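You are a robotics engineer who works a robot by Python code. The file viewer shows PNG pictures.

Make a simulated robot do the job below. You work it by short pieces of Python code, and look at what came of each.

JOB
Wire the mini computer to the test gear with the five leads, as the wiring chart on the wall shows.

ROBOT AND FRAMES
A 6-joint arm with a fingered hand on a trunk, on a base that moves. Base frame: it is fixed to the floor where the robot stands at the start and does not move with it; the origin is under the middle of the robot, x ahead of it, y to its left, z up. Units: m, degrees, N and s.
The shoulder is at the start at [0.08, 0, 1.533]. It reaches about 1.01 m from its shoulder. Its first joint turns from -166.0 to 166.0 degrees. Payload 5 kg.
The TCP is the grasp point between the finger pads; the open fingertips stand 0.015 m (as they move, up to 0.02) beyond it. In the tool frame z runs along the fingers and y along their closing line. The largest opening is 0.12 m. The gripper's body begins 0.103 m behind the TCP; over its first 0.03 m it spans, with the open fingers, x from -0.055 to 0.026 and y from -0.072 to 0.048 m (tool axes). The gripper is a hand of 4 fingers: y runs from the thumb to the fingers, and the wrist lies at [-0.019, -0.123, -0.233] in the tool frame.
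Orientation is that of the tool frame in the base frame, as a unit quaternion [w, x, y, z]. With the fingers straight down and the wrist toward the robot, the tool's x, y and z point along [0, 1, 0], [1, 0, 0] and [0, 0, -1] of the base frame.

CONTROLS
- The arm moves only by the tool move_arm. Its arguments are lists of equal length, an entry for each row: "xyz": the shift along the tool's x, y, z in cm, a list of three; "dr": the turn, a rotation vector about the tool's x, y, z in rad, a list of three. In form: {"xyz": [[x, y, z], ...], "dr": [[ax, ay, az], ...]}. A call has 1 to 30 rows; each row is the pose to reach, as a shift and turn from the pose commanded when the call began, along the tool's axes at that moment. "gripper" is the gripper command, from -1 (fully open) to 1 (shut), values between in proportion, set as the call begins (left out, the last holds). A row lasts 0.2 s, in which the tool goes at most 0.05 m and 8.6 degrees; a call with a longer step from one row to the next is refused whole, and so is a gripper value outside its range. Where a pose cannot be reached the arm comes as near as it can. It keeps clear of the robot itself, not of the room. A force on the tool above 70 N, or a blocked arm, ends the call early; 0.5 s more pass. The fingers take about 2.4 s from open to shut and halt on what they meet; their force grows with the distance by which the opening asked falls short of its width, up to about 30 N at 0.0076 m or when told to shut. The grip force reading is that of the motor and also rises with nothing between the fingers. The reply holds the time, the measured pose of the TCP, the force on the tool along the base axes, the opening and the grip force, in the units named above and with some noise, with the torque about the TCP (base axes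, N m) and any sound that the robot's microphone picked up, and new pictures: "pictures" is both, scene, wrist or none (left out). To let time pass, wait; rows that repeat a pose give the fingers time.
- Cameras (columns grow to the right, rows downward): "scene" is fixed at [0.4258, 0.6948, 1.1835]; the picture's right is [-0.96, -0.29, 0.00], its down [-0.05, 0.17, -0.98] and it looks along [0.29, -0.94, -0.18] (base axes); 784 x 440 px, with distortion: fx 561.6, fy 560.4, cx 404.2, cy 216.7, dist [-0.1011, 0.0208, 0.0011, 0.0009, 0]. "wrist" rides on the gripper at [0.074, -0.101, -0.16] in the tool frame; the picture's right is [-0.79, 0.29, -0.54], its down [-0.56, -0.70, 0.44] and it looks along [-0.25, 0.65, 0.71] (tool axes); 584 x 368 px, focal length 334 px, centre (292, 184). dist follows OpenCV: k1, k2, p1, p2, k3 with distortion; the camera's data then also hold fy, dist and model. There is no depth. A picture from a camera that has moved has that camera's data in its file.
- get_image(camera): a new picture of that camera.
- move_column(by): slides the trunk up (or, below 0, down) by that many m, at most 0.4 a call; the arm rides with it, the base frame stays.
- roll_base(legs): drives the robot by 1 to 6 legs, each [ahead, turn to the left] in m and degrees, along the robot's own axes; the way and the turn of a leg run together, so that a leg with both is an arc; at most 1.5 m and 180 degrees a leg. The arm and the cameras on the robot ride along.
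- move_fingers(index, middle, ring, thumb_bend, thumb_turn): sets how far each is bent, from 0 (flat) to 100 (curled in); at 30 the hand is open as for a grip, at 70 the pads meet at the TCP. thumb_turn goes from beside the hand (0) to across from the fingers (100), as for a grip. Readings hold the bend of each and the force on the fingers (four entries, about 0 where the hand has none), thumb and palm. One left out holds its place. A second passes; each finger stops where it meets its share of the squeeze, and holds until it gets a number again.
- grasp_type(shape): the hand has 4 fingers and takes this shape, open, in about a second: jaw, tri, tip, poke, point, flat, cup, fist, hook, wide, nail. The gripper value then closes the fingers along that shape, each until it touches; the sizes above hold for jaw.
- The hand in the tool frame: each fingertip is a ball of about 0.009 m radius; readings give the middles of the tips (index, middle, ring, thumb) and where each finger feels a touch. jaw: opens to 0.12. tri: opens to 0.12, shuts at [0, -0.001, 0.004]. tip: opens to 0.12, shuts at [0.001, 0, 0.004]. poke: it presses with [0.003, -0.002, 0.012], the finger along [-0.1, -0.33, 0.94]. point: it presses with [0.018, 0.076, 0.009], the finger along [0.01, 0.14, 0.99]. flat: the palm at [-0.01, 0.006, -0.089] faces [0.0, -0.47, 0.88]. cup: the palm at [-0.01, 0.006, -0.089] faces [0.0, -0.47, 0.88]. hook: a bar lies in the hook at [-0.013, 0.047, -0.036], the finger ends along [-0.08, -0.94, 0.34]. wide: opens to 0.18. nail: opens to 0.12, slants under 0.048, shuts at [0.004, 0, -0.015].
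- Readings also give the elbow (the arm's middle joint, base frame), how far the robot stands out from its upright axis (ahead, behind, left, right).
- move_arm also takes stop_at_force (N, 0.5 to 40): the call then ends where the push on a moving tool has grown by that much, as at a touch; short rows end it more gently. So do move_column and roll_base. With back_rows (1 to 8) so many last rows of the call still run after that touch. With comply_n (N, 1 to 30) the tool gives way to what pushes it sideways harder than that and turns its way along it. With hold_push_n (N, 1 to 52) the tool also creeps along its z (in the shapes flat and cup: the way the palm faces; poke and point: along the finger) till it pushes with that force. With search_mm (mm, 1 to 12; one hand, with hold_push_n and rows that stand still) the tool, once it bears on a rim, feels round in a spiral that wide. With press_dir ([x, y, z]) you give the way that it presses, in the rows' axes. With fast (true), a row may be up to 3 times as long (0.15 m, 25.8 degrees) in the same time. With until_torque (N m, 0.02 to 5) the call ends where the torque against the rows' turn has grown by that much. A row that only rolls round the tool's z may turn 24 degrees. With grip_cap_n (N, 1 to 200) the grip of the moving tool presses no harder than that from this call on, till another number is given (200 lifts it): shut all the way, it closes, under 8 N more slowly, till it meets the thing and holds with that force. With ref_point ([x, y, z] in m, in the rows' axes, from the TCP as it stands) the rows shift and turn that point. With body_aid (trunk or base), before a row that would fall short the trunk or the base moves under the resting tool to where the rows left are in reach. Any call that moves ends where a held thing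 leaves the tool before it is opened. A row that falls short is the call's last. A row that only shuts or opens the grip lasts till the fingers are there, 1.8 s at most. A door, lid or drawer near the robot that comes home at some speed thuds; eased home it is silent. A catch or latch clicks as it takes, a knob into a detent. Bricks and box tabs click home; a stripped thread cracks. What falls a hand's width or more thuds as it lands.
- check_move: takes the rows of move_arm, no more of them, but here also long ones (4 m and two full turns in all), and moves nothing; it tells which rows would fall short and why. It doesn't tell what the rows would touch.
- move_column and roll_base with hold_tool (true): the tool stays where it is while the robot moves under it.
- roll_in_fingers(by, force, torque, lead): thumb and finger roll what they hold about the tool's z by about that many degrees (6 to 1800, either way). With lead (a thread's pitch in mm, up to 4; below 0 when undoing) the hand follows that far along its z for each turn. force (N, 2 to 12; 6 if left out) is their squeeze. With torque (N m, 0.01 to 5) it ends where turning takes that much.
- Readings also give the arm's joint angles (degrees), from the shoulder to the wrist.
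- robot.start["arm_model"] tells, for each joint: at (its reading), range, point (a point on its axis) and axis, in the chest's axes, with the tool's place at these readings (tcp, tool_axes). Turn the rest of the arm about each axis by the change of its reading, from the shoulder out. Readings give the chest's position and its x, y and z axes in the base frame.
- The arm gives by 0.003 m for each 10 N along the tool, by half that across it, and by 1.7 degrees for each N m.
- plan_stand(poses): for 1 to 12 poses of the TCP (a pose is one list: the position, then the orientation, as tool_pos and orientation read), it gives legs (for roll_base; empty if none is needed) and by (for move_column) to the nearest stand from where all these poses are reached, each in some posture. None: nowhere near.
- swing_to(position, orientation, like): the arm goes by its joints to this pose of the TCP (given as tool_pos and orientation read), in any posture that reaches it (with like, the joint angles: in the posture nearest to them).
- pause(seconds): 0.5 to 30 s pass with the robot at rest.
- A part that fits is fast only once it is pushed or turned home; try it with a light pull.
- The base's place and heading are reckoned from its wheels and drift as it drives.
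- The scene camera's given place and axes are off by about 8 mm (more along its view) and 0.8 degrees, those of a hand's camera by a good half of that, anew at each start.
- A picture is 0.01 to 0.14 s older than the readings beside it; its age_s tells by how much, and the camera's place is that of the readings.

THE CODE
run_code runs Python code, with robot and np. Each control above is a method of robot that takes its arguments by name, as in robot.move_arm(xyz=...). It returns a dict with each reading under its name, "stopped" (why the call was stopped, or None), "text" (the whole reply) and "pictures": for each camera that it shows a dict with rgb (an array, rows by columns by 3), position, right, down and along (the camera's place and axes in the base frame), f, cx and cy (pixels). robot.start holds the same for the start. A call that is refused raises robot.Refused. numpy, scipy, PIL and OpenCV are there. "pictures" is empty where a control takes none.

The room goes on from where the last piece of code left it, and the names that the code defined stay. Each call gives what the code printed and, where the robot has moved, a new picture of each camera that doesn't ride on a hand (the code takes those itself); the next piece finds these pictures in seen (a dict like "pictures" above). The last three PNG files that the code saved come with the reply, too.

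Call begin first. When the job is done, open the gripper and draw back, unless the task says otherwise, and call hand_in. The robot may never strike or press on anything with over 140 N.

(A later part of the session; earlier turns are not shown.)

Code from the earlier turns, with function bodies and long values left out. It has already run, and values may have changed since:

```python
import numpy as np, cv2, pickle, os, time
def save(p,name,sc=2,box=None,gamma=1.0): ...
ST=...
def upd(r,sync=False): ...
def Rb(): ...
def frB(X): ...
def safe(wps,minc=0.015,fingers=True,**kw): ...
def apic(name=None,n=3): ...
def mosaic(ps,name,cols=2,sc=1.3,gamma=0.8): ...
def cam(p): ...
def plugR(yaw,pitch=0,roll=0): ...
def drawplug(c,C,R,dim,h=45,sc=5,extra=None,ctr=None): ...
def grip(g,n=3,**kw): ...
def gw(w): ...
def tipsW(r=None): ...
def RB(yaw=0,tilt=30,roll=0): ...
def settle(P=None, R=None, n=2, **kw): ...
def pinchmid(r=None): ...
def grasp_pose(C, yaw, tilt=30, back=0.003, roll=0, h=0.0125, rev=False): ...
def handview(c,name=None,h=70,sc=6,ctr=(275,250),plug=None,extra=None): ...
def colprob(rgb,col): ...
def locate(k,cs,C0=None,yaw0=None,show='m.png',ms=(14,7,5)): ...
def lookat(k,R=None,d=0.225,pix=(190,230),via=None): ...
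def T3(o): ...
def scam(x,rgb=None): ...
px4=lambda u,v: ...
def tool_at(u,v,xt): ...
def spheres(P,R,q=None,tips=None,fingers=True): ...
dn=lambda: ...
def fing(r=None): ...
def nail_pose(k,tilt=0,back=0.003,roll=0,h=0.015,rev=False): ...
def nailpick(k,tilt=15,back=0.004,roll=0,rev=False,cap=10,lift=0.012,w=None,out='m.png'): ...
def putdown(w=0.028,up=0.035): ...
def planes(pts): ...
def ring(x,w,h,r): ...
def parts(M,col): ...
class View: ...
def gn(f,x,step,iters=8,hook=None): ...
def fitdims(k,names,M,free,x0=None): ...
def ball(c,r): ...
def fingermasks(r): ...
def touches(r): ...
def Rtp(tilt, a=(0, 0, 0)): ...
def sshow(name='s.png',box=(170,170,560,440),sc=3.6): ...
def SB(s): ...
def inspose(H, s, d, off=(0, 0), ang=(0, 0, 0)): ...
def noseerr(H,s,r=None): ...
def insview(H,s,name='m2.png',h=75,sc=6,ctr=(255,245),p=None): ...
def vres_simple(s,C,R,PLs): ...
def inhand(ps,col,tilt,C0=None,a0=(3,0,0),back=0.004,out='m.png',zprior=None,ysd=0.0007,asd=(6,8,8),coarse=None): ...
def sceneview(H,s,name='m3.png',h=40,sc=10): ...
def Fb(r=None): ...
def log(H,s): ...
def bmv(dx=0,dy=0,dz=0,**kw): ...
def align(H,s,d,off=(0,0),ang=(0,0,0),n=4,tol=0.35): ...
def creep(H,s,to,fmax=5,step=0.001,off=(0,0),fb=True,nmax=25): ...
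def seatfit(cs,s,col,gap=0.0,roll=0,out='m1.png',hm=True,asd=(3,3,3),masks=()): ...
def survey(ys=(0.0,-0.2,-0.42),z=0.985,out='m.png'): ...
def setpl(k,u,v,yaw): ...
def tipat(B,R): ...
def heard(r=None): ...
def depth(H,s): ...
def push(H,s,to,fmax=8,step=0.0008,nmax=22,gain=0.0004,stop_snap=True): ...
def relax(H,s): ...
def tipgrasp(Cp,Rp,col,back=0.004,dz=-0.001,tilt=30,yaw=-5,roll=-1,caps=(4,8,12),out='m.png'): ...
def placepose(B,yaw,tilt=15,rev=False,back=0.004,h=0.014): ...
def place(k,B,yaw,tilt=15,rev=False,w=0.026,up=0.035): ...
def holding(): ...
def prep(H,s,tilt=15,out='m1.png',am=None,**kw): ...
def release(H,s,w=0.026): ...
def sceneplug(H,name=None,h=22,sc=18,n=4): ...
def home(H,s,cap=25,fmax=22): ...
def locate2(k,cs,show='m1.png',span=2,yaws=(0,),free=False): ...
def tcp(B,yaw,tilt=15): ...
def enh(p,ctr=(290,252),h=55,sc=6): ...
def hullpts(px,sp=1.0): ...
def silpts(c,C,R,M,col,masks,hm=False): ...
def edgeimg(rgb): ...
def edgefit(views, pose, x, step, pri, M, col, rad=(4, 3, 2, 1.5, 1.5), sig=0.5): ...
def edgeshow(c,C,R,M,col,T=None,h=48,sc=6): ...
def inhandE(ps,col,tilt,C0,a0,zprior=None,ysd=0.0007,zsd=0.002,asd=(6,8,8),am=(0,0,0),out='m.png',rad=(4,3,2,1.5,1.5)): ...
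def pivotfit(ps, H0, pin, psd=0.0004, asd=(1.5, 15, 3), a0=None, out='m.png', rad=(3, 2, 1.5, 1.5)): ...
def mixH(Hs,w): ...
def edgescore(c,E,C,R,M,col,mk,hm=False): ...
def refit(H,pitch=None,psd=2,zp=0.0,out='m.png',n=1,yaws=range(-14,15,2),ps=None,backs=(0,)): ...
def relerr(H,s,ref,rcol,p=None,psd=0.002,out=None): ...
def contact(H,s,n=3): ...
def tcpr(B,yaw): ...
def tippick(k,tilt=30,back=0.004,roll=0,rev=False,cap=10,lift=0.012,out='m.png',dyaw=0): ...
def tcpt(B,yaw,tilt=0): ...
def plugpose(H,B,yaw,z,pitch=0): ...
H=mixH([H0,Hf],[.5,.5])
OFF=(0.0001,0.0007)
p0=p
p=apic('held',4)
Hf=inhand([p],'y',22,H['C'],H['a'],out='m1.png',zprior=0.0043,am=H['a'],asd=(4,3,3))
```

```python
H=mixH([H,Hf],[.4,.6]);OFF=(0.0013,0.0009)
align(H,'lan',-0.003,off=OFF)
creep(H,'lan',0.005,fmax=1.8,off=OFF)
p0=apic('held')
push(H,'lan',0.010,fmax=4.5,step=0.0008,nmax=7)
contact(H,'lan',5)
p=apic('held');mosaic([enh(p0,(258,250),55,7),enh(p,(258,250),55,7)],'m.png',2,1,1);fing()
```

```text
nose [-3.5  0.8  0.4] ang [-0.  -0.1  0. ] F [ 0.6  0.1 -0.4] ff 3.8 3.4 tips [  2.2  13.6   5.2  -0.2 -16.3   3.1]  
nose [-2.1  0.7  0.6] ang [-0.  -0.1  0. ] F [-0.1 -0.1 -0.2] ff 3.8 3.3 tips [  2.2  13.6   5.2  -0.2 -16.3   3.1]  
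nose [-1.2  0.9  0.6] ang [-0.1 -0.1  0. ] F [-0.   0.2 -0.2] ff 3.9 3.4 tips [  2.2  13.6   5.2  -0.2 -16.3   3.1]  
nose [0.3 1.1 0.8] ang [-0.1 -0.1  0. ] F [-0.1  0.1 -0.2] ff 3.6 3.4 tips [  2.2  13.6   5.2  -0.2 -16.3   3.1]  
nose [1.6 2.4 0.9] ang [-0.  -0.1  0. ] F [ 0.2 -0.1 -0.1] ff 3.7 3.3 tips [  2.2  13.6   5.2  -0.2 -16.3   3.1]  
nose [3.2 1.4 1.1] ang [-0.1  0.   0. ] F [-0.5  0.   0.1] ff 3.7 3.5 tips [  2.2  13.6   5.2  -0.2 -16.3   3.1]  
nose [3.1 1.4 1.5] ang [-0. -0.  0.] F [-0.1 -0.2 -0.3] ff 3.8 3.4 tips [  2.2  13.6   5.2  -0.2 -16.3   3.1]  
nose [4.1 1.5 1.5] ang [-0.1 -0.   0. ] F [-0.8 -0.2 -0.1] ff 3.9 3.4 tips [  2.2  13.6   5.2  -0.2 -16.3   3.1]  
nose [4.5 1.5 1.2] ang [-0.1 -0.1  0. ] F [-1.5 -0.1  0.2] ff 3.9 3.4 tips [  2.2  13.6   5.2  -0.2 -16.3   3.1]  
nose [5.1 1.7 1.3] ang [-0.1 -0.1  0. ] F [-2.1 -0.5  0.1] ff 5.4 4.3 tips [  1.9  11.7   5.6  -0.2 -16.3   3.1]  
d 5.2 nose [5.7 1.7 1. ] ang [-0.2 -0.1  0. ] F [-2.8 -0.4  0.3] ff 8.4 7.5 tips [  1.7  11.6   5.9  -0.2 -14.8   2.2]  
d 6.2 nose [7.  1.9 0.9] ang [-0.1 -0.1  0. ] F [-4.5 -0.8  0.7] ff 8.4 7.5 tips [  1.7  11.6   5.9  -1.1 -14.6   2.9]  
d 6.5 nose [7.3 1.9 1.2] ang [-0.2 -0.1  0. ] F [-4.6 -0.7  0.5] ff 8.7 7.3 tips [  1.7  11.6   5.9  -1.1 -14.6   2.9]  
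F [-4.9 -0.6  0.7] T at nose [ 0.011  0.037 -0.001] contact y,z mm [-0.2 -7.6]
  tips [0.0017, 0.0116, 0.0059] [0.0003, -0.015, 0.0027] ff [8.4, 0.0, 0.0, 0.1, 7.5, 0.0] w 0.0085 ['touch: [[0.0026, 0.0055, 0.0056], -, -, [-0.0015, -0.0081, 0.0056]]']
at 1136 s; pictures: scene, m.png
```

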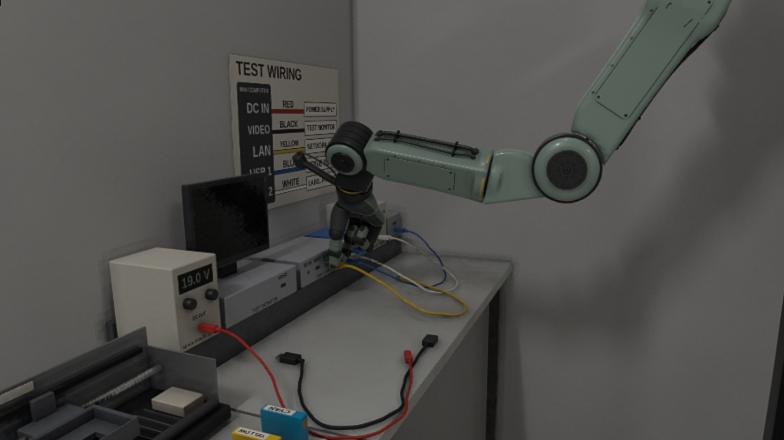

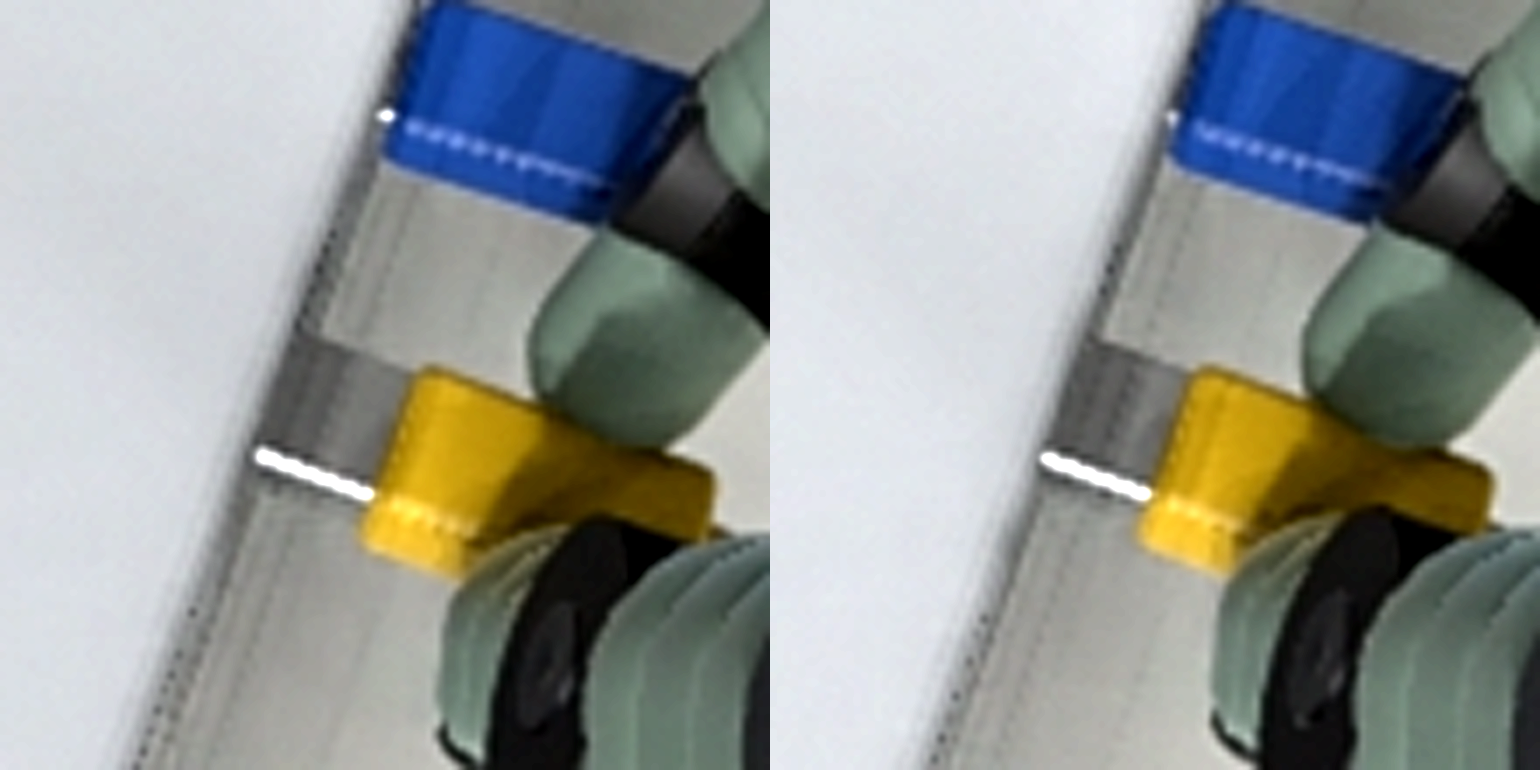

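```python
p0=p
ok=push(H,'lan',0.016,fmax=8,step=0.0009,nmax=10)
p=apic('held');mosaic([enh(p0,(258,250),55,7),enh(p,(258,250),55,7)],'m.png',2,1,1);fing()
```

```text
d 8.1 nose [8.8 2.3 1.5] ang [-0.1 -0.1  0. ] F [-4.1 -0.4  0.6] ff 8.3 7.4 tips [  1.7  11.6   5.9   0.3 -15.    2.7]  
d 8.4 nose [9.2 1.5 0.3] ang [-0.2 -0.1  0.1] F [-4.8 -0.1  1.4] ff 8.3 8.1 tips [  1.7  11.6   5.9   0.3 -15.    2.7]  
d 9.1 nose [9.9 0.7 1.5] ang [-0.1 -0.2  0.1] F [-4.6  0.6  0.6] ff 7.9 8.1 tips [  1.7  11.6   5.9   0.3 -15.    2.7]  
d 10.1 nose [11.1  0.6  2. ] ang [-0.1 -0.2  0.1] F [-6.2 -0.1  1.1] ff 8.2 8.0 tips [  1.7  11.6   5.9   0.3 -15.    2.7]  
d 9.2 nose [10.4  1.5  1.1] ang [-0.  -0.3  0.1] F [-6.8  0.1  1. ] ff 8.1 8.3 tips [  1.7  11.6   5.9   0.3 -15.    2.7]  
d 10.2 nose [11.5  1.6  1.7] ang [-0.  -0.3  0.1] F [-7.5 -0.   1. ] ff 8.2 7.9 tips [  1.7  11.6   5.9   0.3 -15.    2.7]  
d 10.6 nose [12.1  1.9  1.9] ang [-0.1 -0.3  0.1] F [-8.6 -0.8  0.8] ff 8.3 7.8 tips [  1.7  11.6   5.9   0.3 -15.    2.7]  
  tips [0.0017, 0.0116, 0.0059] [0.0003, -0.015, 0.0027] ff [8.3, 0.0, 0.1, 0.0, 7.8, 0.0] w 0.0085 ['touch: [[0.0009, 0.0054, 0.0064], -, -, [-0.0013, -0.0081, 0.0052]]']
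at 1142 s; pictures: scene, m.png
```

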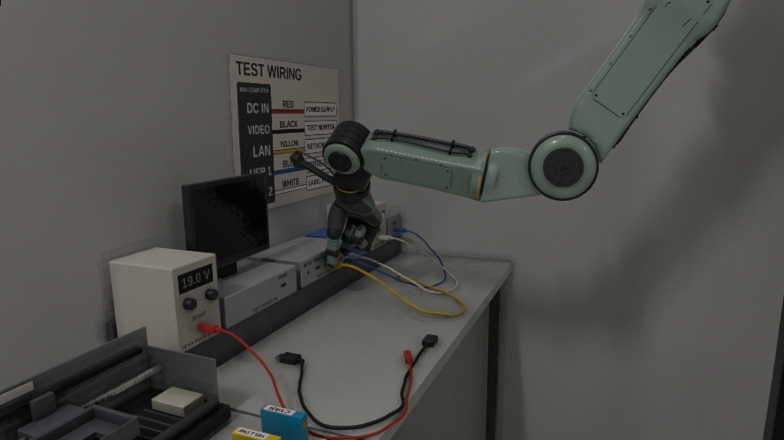

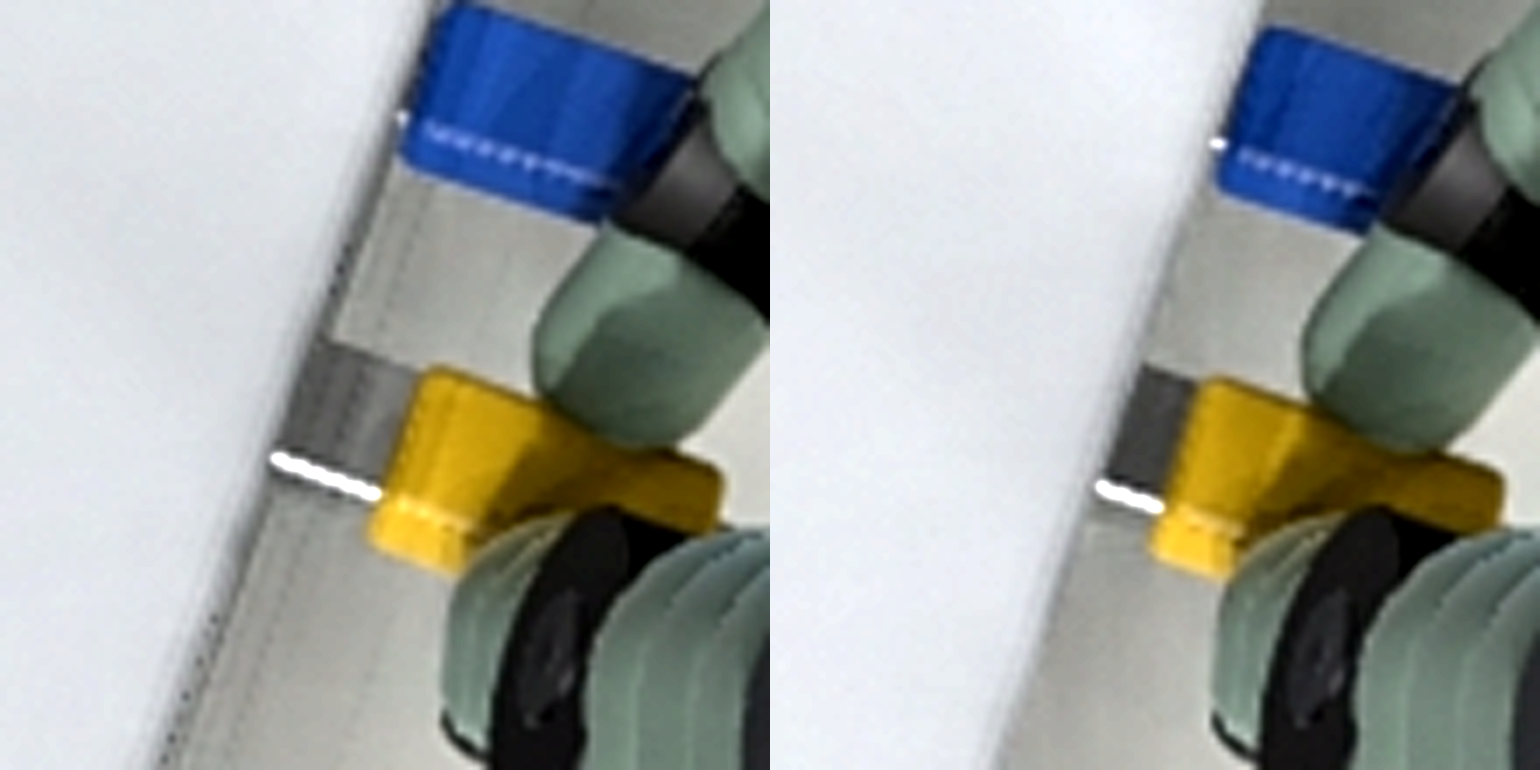

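```python
p0=p
grip(1,3,grip_cap_n=14);log(H,'lan')
ok=push(H,'lan',0.020,fmax=16,step=0.001,nmax=14)
if ok: push(H,'lan',0.03,fmax=14,step=0.0011,nmax=6,stop_snap=False)
p=apic('held');mosaic([enh(p0,(258,250),55,7),enh(p,(258,250),55,7)],'m.png',2,1,1);fing()
```

```text
nose [12.4  2.   2.6] ang [-0.1 -0.2  0.1] F [-8.6 -0.4  1.2] ff 12.4 11.4 tips [  2.   12.3   5.2   0.4 -14.9   3.4]  
d 10.7 nose [12.2  1.4  2.7] ang [-0.  -0.4  0.1] F [-8.9  0.8  1. ] ff 11.6 11.6 tips [  2.   12.3   5.2   0.9 -13.4   2. ]  
d 16.3 nose [17.4  1.   6.8] ang [-0.1  0.2  0. ] F [-6.7 -1.   2.9] ff 0.0 0.0 tips [ 2.5  5.1  3.7  3.5 -7.6  2.4]  
d 18.2 nose [18.2  1.7  8.5] ang [-0.   0.3 -0.1] F [1.5 0.8 1.7] ff 0.0 0.0 tips [ 2.5  4.9  4.9  0.7 -9.1  3.7]  stopped in row 1: the held thing left the tool; the commanded pose is now the measured one
  tips [0.0025, 0.0049, 0.0049] [0.0007, -0.0091, 0.0037] ff [0.0, 0.0, 0.0, 0.0, 0.0, 0.0] w 0.0 [] stopped in row 1: the held thing left the tool; the commanded pose is now the measured one
at 1146 s; pictures: scene, m.png
```

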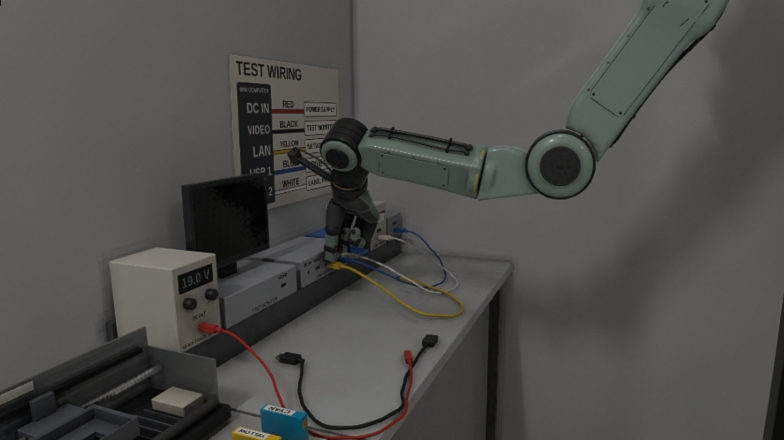

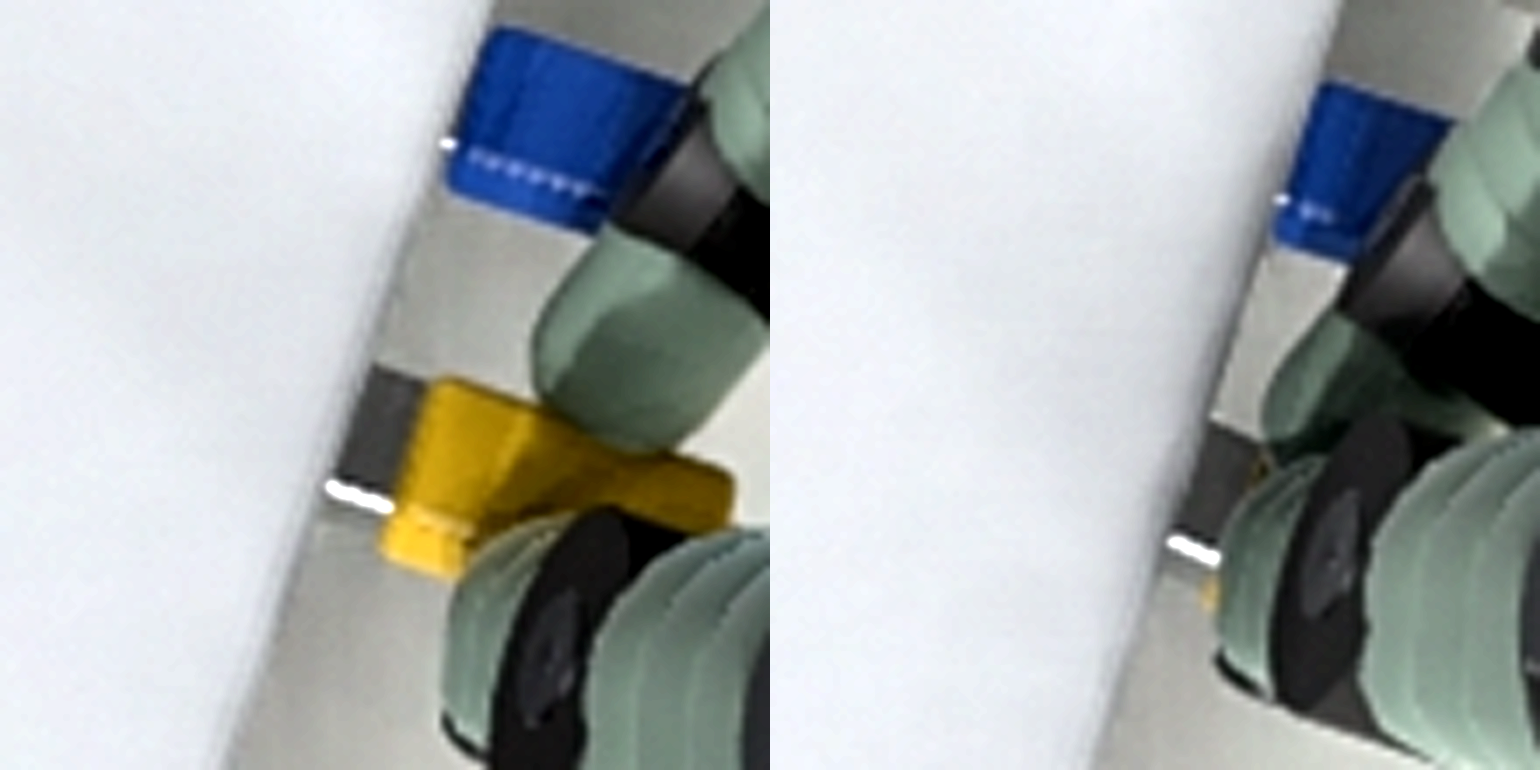

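```python
bmv(-0.008,0,0.015,step=0.006);bmv(-0.02,0,0.02,step=0.012)
grip(gw(0.021),6,grip_cap_n=200);fing()
safe([(frB((-0.08,-0.315,0.935)),RB(10,42))],quiet=True,minc=0.01,hold=2)
c1=cam(apic());save(c1['rgb'],'m2.png',2)
Cp,Rp=seatfit([c1],'lan','y',gap=0.006,out='m.png',x0=[-.006,.0008,.0006,0,3,0],psd=0.001,asd=(4,5,3));_=seatfit([c1],'u1','b',psd=0.001)
```

```text
tips [0.0008, 0.0183, 0.005] [-0.0001, -0.0205, 0.0038] ff [0.0, 0.0, 0.1, 0.1, 0.0, 0.0] w 0.0215 [] 
sim: clear (0.0453, 'idx', 'pc') margin 27.8 err 0.0 q [ -2.   2.   0. 102. -37. -64. 102.]
seat lan front [-4.7  1.3  0.8] ypr [-4.1  3.9  3.4]
seat u1 front [0.  0.4 0.9] ypr [2.9 2.6 0. ]
at 1152 s; pictures: scene, m2.png, m.png, m1.png
```

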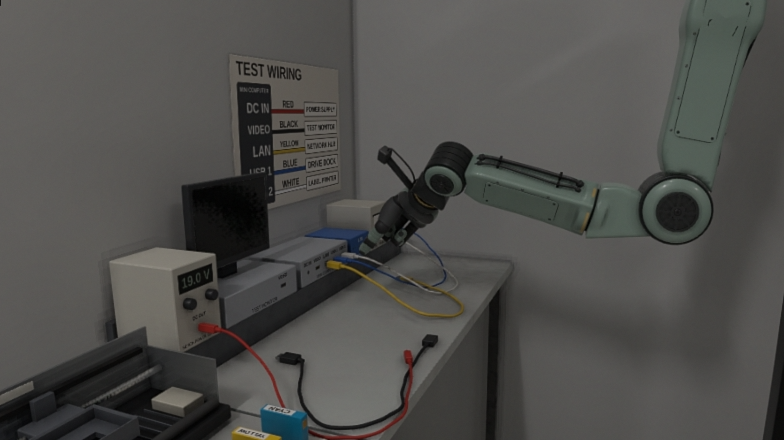

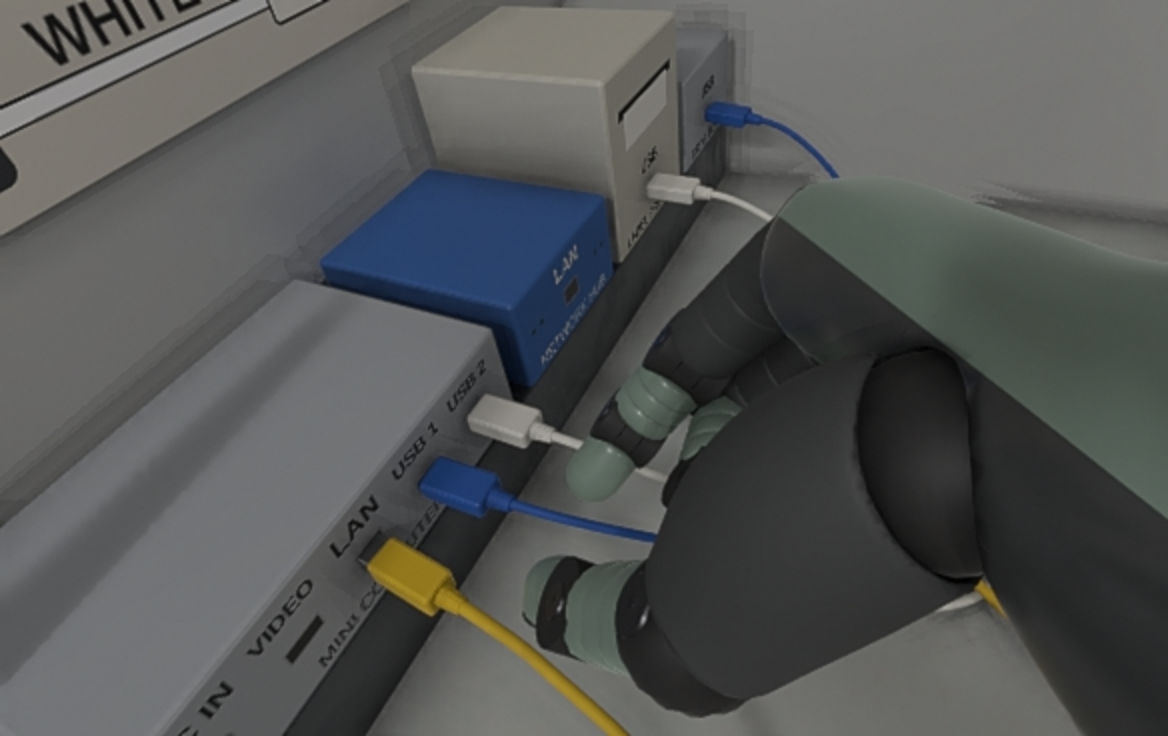

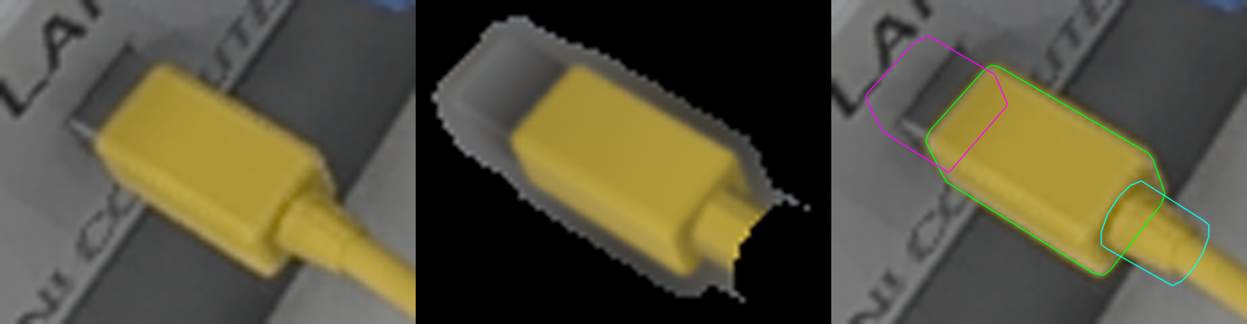

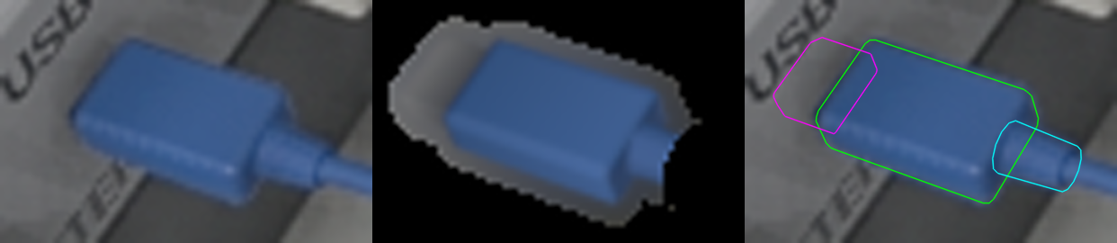

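```python
Rp2=Rb()@plugR(-3,3,0)
H=tipgrasp(Cp+Rb()@[0.001,0,0],Rp2,'y',back=0.007,dz=-0.0005,tilt=30,yaw=-3,roll=-3)
print(H['a'],H['C'],H['nose']);log(H,'lan')
```

```text
sim: clear (0.0142, 'thumb', 'pc') margin 30.9 err 0.0 q [-10.  20.   0.  78. -48. -82. 118.]
settle [-0.595  -0.0093  0.0588]
tips in plug [[-7.6, -21.4, 0.3], [-7.4, 19.2, -1.8]] [0.0, 0.0, 0.0, 0.0, 0.1, 0.0]
  tips [0.0017, 0.0123, 0.0053] [0.0001, -0.0159, 0.0024] ff [4.1, 0.0, 0.0, 0.0, 3.5, 0.1] w 0.0116 ['touch: [[0.0017, 0.006, 0.0043], -, -, [0.0, -0.0086, 0.0043]]'] 
tips in plug [[-7.1, -13.7, -0.9], [-8.5, 14.6, -0.9]] [-0.2 -0.3  0.1]
  tips [0.0017, 0.0123, 0.0053] [-0.0002, -0.015, 0.0024] ff [7.5, 0.1, 0.0, 0.0, 6.9, 0.0] w 0.0098 ['touch: [[0.0021, 0.007, 0.0048], -, -, [-0.0003, -0.0063, 0.0031]]'] 
tips in plug [[-7.2, -13.8, -0.9], [-8.8, 13.7, -1.0]] [-0.4 -0.5  0.1]
  tips [0.0029, 0.013, 0.0051] [-0.0002, -0.015, 0.0024] ff [11.1, 0.1, 0.1, 0.1, 10.1, 0.0] w 0.0087 ['touch: [[0.0027, 0.006, 0.0049], -, -, [0.0002, -0.0074, 0.0039]]'] 
tips in plug [[-6.4, -14.6, 0.4], [-8.9, 13.6, -0.5]] [-0.6 -0.7 -0. ]
[3.1036 0.1725 3.3923] [ 0.008  -0.0019  0.0075] [ 0.0303 -0.0033  0.0203]
nose [8.2 0.9 1.2] ang [-3.  3. -0.] F [-0.6 -0.7 -0. ] ff 11.1 10.1 tips [  2.9  13.    5.1  -0.2 -15.    2.4]
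at 1161 s; pictures: scene, m.png
```

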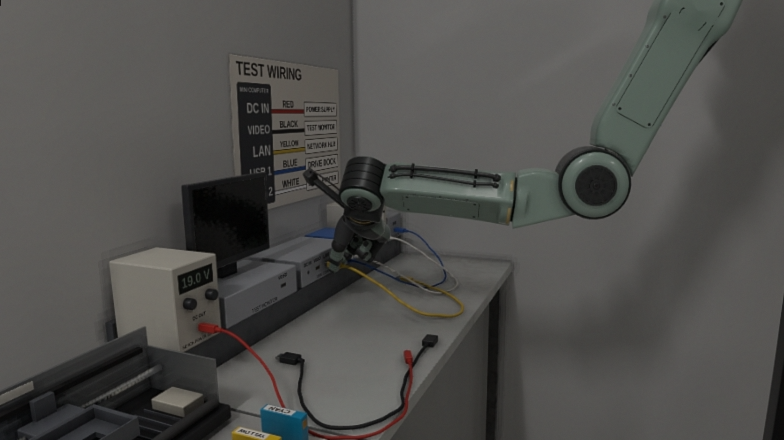

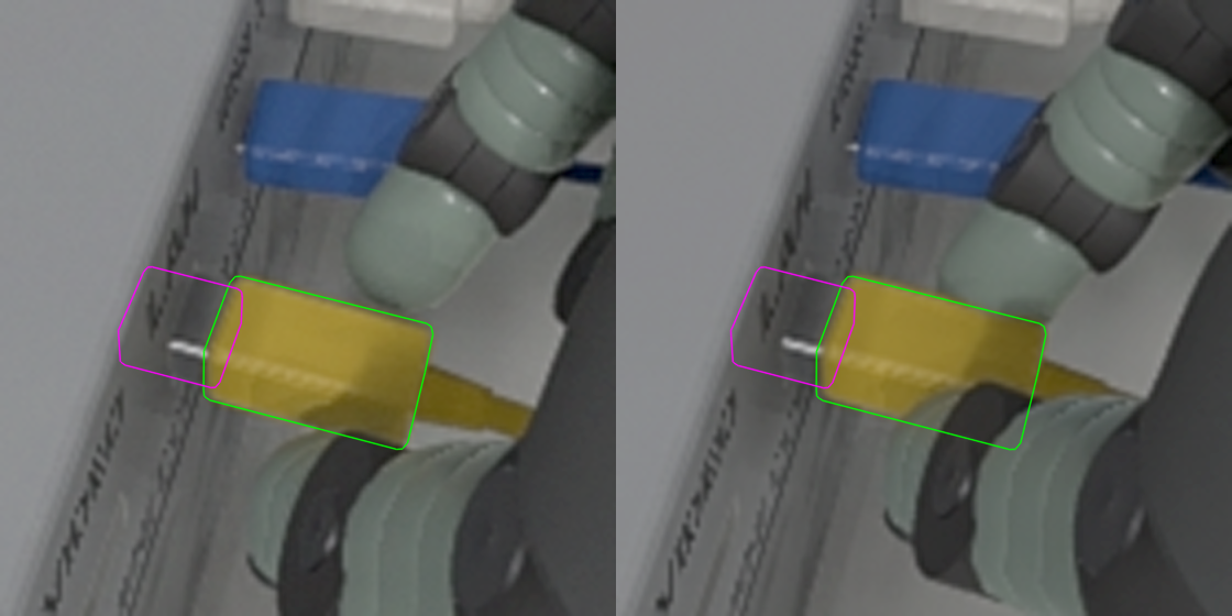

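```python
bmv(0.001,-0.0012,0.001,hold=2);log(H,'lan')
ok=push(H,'lan',0.02,fmax=7,step=0.0012)
grip(1,3,grip_cap_n=17)
if not ok: ok=push(H,'lan',0.020,fmax=18,step=0.001,nmax=14)
if ok: push(H,'lan',0.03,fmax=14,step=0.0011,nmax=6,stop_snap=False)
p=apic('held');mosaic([enh(p,(258,250),55,7)],'m.png',1,1,1);fing()
```

```text
nose [8.9 0.4 2. ] ang [-3.   2.9  0. ] F [-2.6 -0.7  0.1] ff 11.0 10.2 tips [  2.9  13.    5.1  -0.2 -15.    2.4]  
d 8.6 nose [9.4 0.4 2.3] ang [-2.9  2.9  0. ] F [-4.6 -0.1 -0.3] ff 11.1 10.6 tips [  2.9  13.    5.1  -0.2 -15.    2.4]  
d 8.3 nose [9.5 0.3 1.3] ang [-3.   2.8 -0. ] F [-6.7 -0.4  0.1] ff 11.4 10.8 tips [  2.9  13.    5.1  -0.4 -13.5   2.6]  
d 9.2 nose [10.7 -0.   2.2] ang [-3.   2.7 -0.1] F [-8.8  0.1  0.1] ff 11.3 11.1 tips [  2.9  13.    5.1  -0.4 -13.5   2.6]  
d 9.8 nose [11.1  0.4  2.1] ang [-2.9  2.8  0. ] F [-7.7  0.2  0.1] ff 16.6 16.5 tips [  2.3  12.5   4.7  -0.4 -13.5   2.6]  
d 10.4 nose [11.9  0.   2.3] ang [-2.9  2.8  0. ] F [-9.   0.5  0.5] ff 16.5 17.0 tips [  2.3  12.5   4.7  -1.1 -15.    3.2]  
d 10.5 nose [12.5  0.3  1.4] ang [-2.9  2.6  0. ] F [-11.3   0.5   0.1] ff 16.8 17.0 tips [  2.3  12.9   5.4   0.  -13.6   2.9]  
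d 10.6 nose [12.8  0.5  0.9] ang [-2.9  2.6 -0.1] F [-12.8   0.3   0.5] ff 17.0 17.1 tips [  2.3  12.9   5.4   0.  -13.6   2.9]  
d 13.6 nose [15.2 -0.   1.3] ang [-2.9  2.7 -0.1] F [-9.3  0.5  0.1] ff 16.6 17.1 tips [  2.3  12.9   5.4   0.  -13.6   2.9] ['heard: snap'] 
d 14.3 nose [16.   0.4  2. ] ang [-2.9  2.7  0. ] F [-9.8  0.9 -0.1] ff 16.5 17.2 tips [  2.3  12.9   5.4   0.  -13.6   2.9]  
d 14.3 nose [16.4  0.2  1.3] ang [-2.9  2.7 -0.1] F [-12.4   0.3  -0. ] ff 17.0 17.1 tips [  2.3  12.9   5.4   0.  -13.6   2.9]  
d 14.8 nose [17.2  0.2  1.7] ang [-2.9  2.6 -0.1] F [-13.9  -0.2  -0.1] ff 17.0 16.7 tips [  2.3  12.9   5.4   0.  -13.6   2.9]  
d 14.4 nose [16.9 -0.5  1. ] ang [-2.9  2.5 -0. ] F [-14.8   0.3  -0.1] ff 16.6 17.1 tips [  2.3  12.9   5.4  -1.5 -14.3   3.2]  
  tips [0.0023, 0.0129, 0.0054] [-0.0015, -0.0143, 0.0032] ff [16.6, 0.0, 0.1, 0.1, 17.1, 0.1] w 0.0099 ['touch: [[0.0025, 0.0068, 0.0043], -, -, [0.0, -0.0066, 0.0029]]']
at 1173 s; pictures: scene, m.png
```

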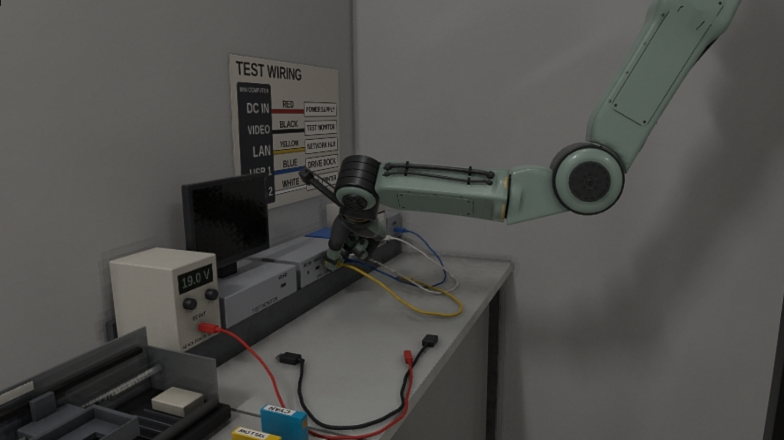

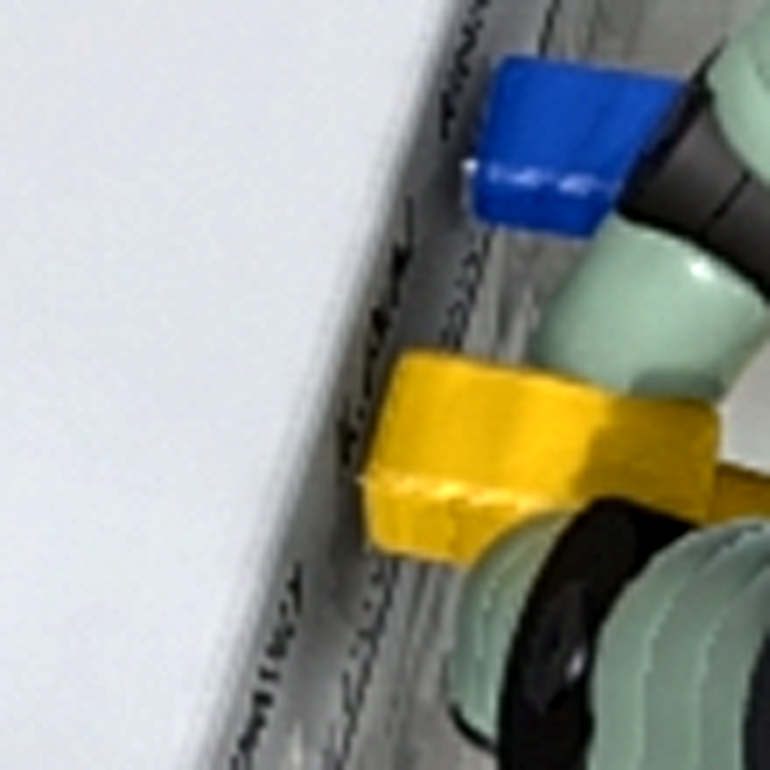

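```python
relax(H,'lan');grip(1,3,grip_cap_n=6)
grip(gw(0.018),6);log(H,'lan');fing()
bmv(0,0.0005,0.012,step=0.003,stop_at_force=5);log(H,'lan');bmv(-0.025,0,0.04,step=0.012)
safe([(frB((-0.08,-0.315,0.935)),RB(10,42))],quiet=True,minc=0.01,hold=2)
c1=cam(apic());save(c1['rgb'],'m2.png',2)
_=seatfit([c1],'lan','y',out='m1.png',psd=0.001);_=seatfit([c1],'u1','b',psd=0.001,out=None);_=seatfit([c1],'u2','w',psd=0.001,out=None)
safe([(frB((-0.17,-0.36,0.99)),RB(20,25))],quiet=True,minc=0.01)
upd(robot.grasp_type(shape='nail'));grip(gw(0.025),8,grip_cap_n=200)
survey((-0.42,-0.24,-0.05))
```

```text
nose [14.1 -0.2  2.1] ang [-2.8  3.  -0. ] F [-1.7 -0.4 -1.2] ff 16.1 15.9 tips [  2.   13.    5.7   0.9 -13.7   2.6]  
nose [14.8  0.7  3.4] ang [-2.8  3.1  0. ] F [-0.2 -0.2 -0. ] ff 0.1 0.0 tips [  2.2  17.3   4.7   0.  -19.1   3.7]  
  tips [0.0022, 0.0173, 0.0047] [0.0, -0.0191, 0.0037] ff [0.1, 0.1, 0.0, 0.0, 0.0, 0.0] w 0.0183 [] 
nose [13.9  1.5 14.4] ang [-2.8  3.   0. ] F [-0.2  0.6  0.2] ff 0.0 0.1 tips [  2.2  17.3   4.7   0.  -19.1   3.7]  
sim: clear (0.0519, 'idx', 'pc') margin 37.9 err 0.0 q [ -2.   2.   0. 102. -37. -65. 102.]
seat lan front [0.3 0.5 1.2] ypr [-0.2  0.1  2.1]
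seat u1 front [-0.5  0.2  1.3] ypr [2.8 1.9 0.6]
seat u2 front [-0.7  0.9  1.9] ypr [-0.5 -0.5 -1.3]
sim: clear (0.0963, 'idx', 'pc') margin 24.4 err 0.0 q [  8.  -1.   0. 123. -23. -84.  67.]
sim: clear (0.1417, 'mcpR', 'side') margin 21.7 err 0.0 q [ 43.   3.   0. 121.  19. -90.  -6.]
sim: clear (0.1715, 'idx', 'table') margin 13.6 err 0.0 q [ 14.  -8.   0. 133.   2. -87.  17.]
sim: clear (0.1715, 'idx', 'table') margin 12.8 err 0.0 q [-24.  -5.   0. 130. -21. -92.  47.]
at 1197 s; pictures: scene, m2.png, m1.png, m.png
```

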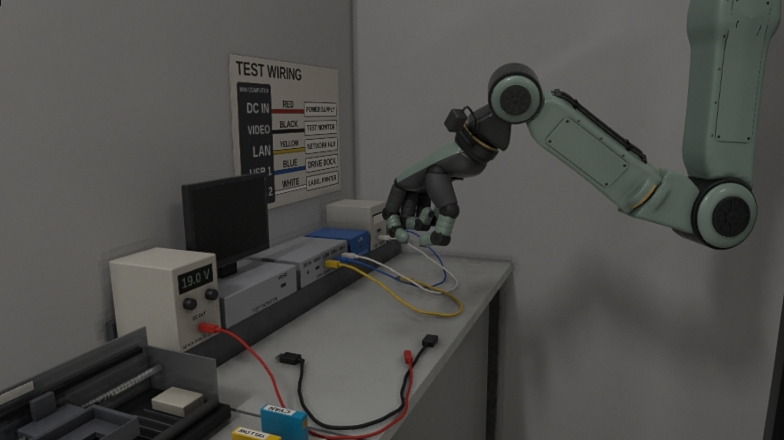

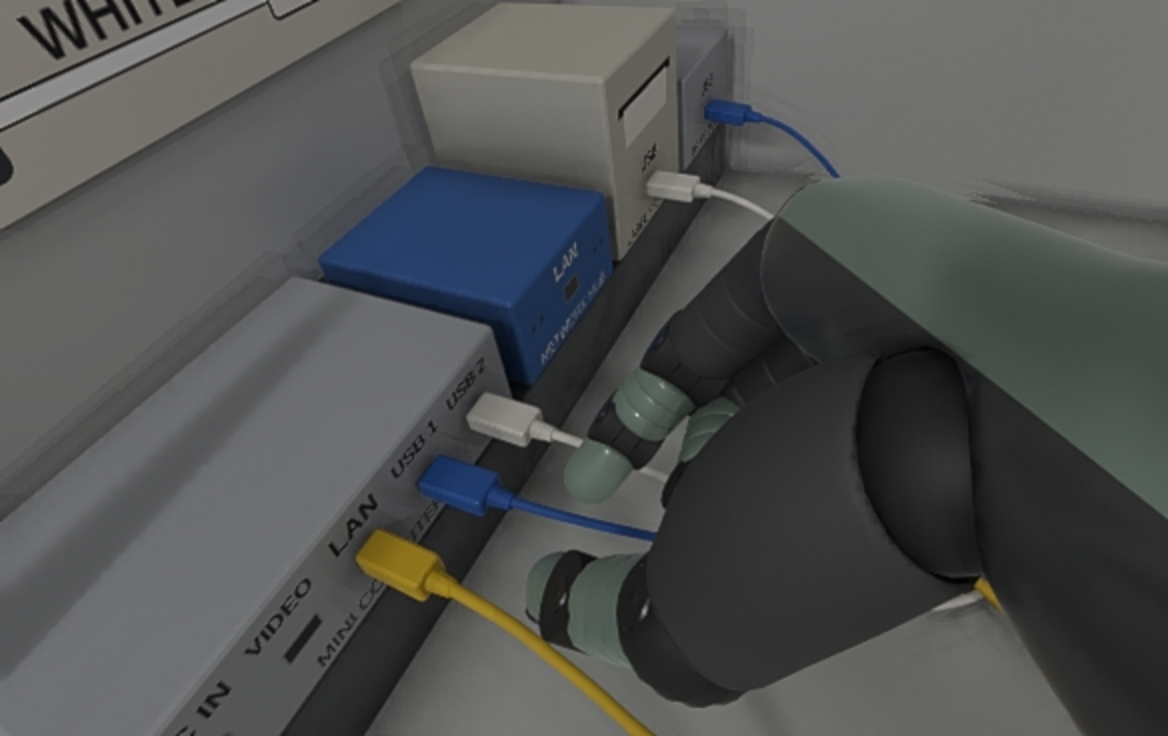

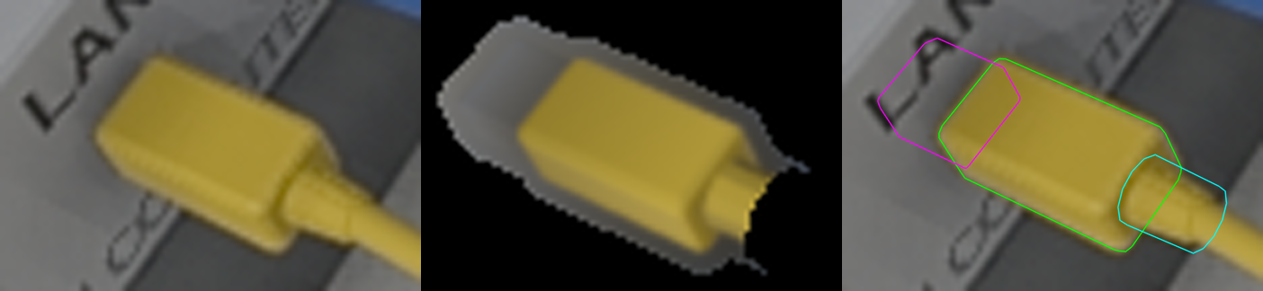

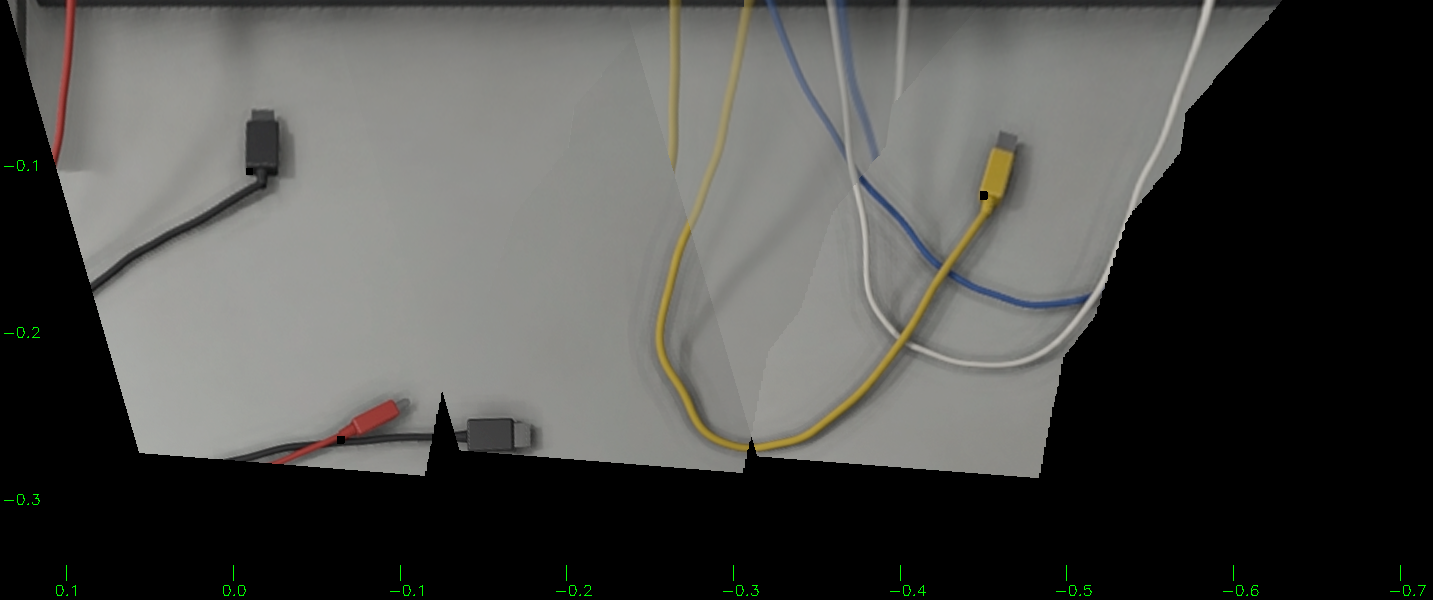

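```python
setpl('y2',996,173,-17)
P,R=nail_pose('y2',18,0.005,0,0.014)
safe([(frB((-0.17,-0.40,0.99)),RB(10,18)),(P+Rb()@[-0.02,-0.012,0.09],R),(P+Rb()@[-0.02,-0.012,0.05],R)],quiet=True,minc=0.008,hold=2)
c=cam(apic());locate2('y2',[c],yaws=(-5,0,5),span=3,show='m1.png');save(c['rgb'],'m2.png',1.5)
```

```text
sim: clear (0.0552, 'idx', 'table') margin 16.7 err 0.0 q [ 10.  16.   0.  82. -39. -87. 102.]
y2 [-0.1051 -0.4568  0.827 ] -16.1 [] res 3.26
at 1201 s; pictures: scene, m1.png, m2.png
```

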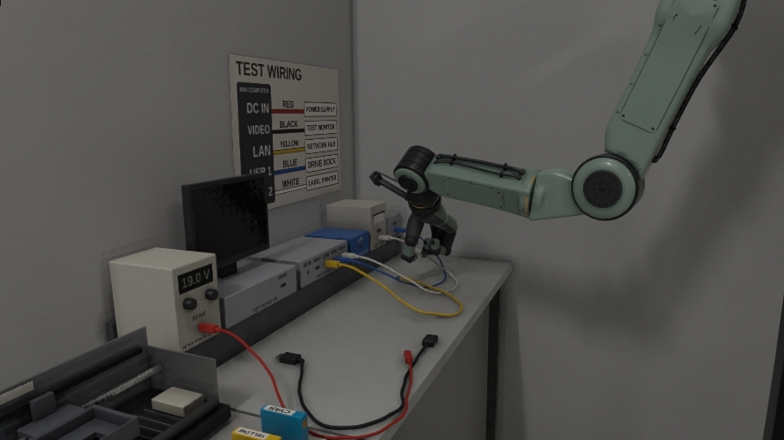

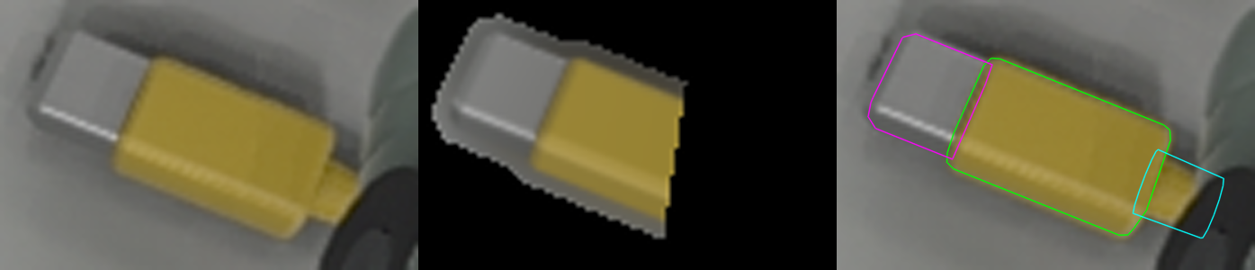

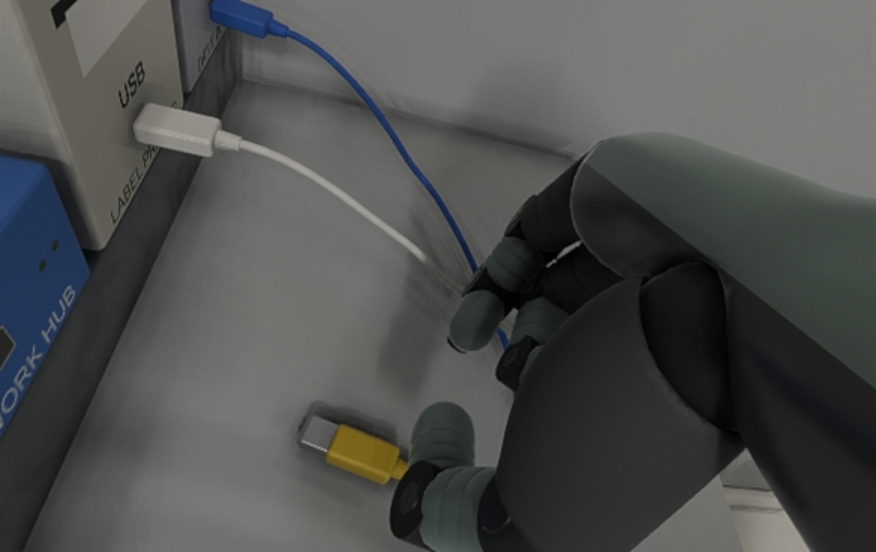

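```python
nailpick('y2',18,0.004,cap=10)
t=np.array(ST.last['fingertips']);mid=(t[0]+t[3])/2
H0=inhand([ST.pics['held']],'y',18,mid+Rtp(18)@[0.005,0.001,-0.0015],(3,0,0),asd=(4,3,3),am=(3,0,0),out='m1.png',coarse=True)
```

```text
sim: clear (0.0252, 'idx', 'table') margin 32.0 err 0.0 q [  9.  18.   0.  74. -40. -83. 107.]
  tips [0.0043, 0.0221, -0.0149] [0.0034, -0.0216, -0.0167] ff [0.0, 0.1, 0.1, 0.1, 2.7, 0.1] w 0.0259 ['touch: [-, -, -, [-0.0031, -0.0227, -0.0061]]'] 
  z [0.8278 0.829 ]
  tips [0.0048, 0.0129, -0.014] [0.0032, -0.0172, -0.017] ff [5.4, 0.0, 0.0, 0.0, 5.7, 0.0] w 0.0092 ['touch: [[0.0039, 0.0066, -0.0122], -, -, [0.0024, -0.01, -0.0148]]'] 
  z [0.828  0.8302]
  tips [0.0048, 0.0129, -0.014] [0.0032, -0.0172, -0.017] ff [2.8, 0.1, 0.1, 0.1, 2.7, 0.0] w 0.0082 ['touch: [[0.0046, 0.0053, -0.0139], -, -, [0.0032, -0.0093, -0.0164]]'] 
  tips [0.0067, 0.0111, -0.0143] [0.0032, -0.0172, -0.017] ff [4.5, 0.0, 0.1, 0.0, 4.5, 0.0] w 0.0088 ['touch: [[0.0049, 0.0053, -0.0144], -, -, [0.0033, -0.01, -0.0166]]'] 
inhand C [  7.   -2.8 -11.9] ypr [4.4 1.5 0.9] sd [0.1 0.1 0.1 0.3 0.5 0.4] nose [31.7 -4.8 -4.6] pinch in plug [-3.1  0.4  3. ] res 4.69
at 1210 s; pictures: scene, m.png, m1.png
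```

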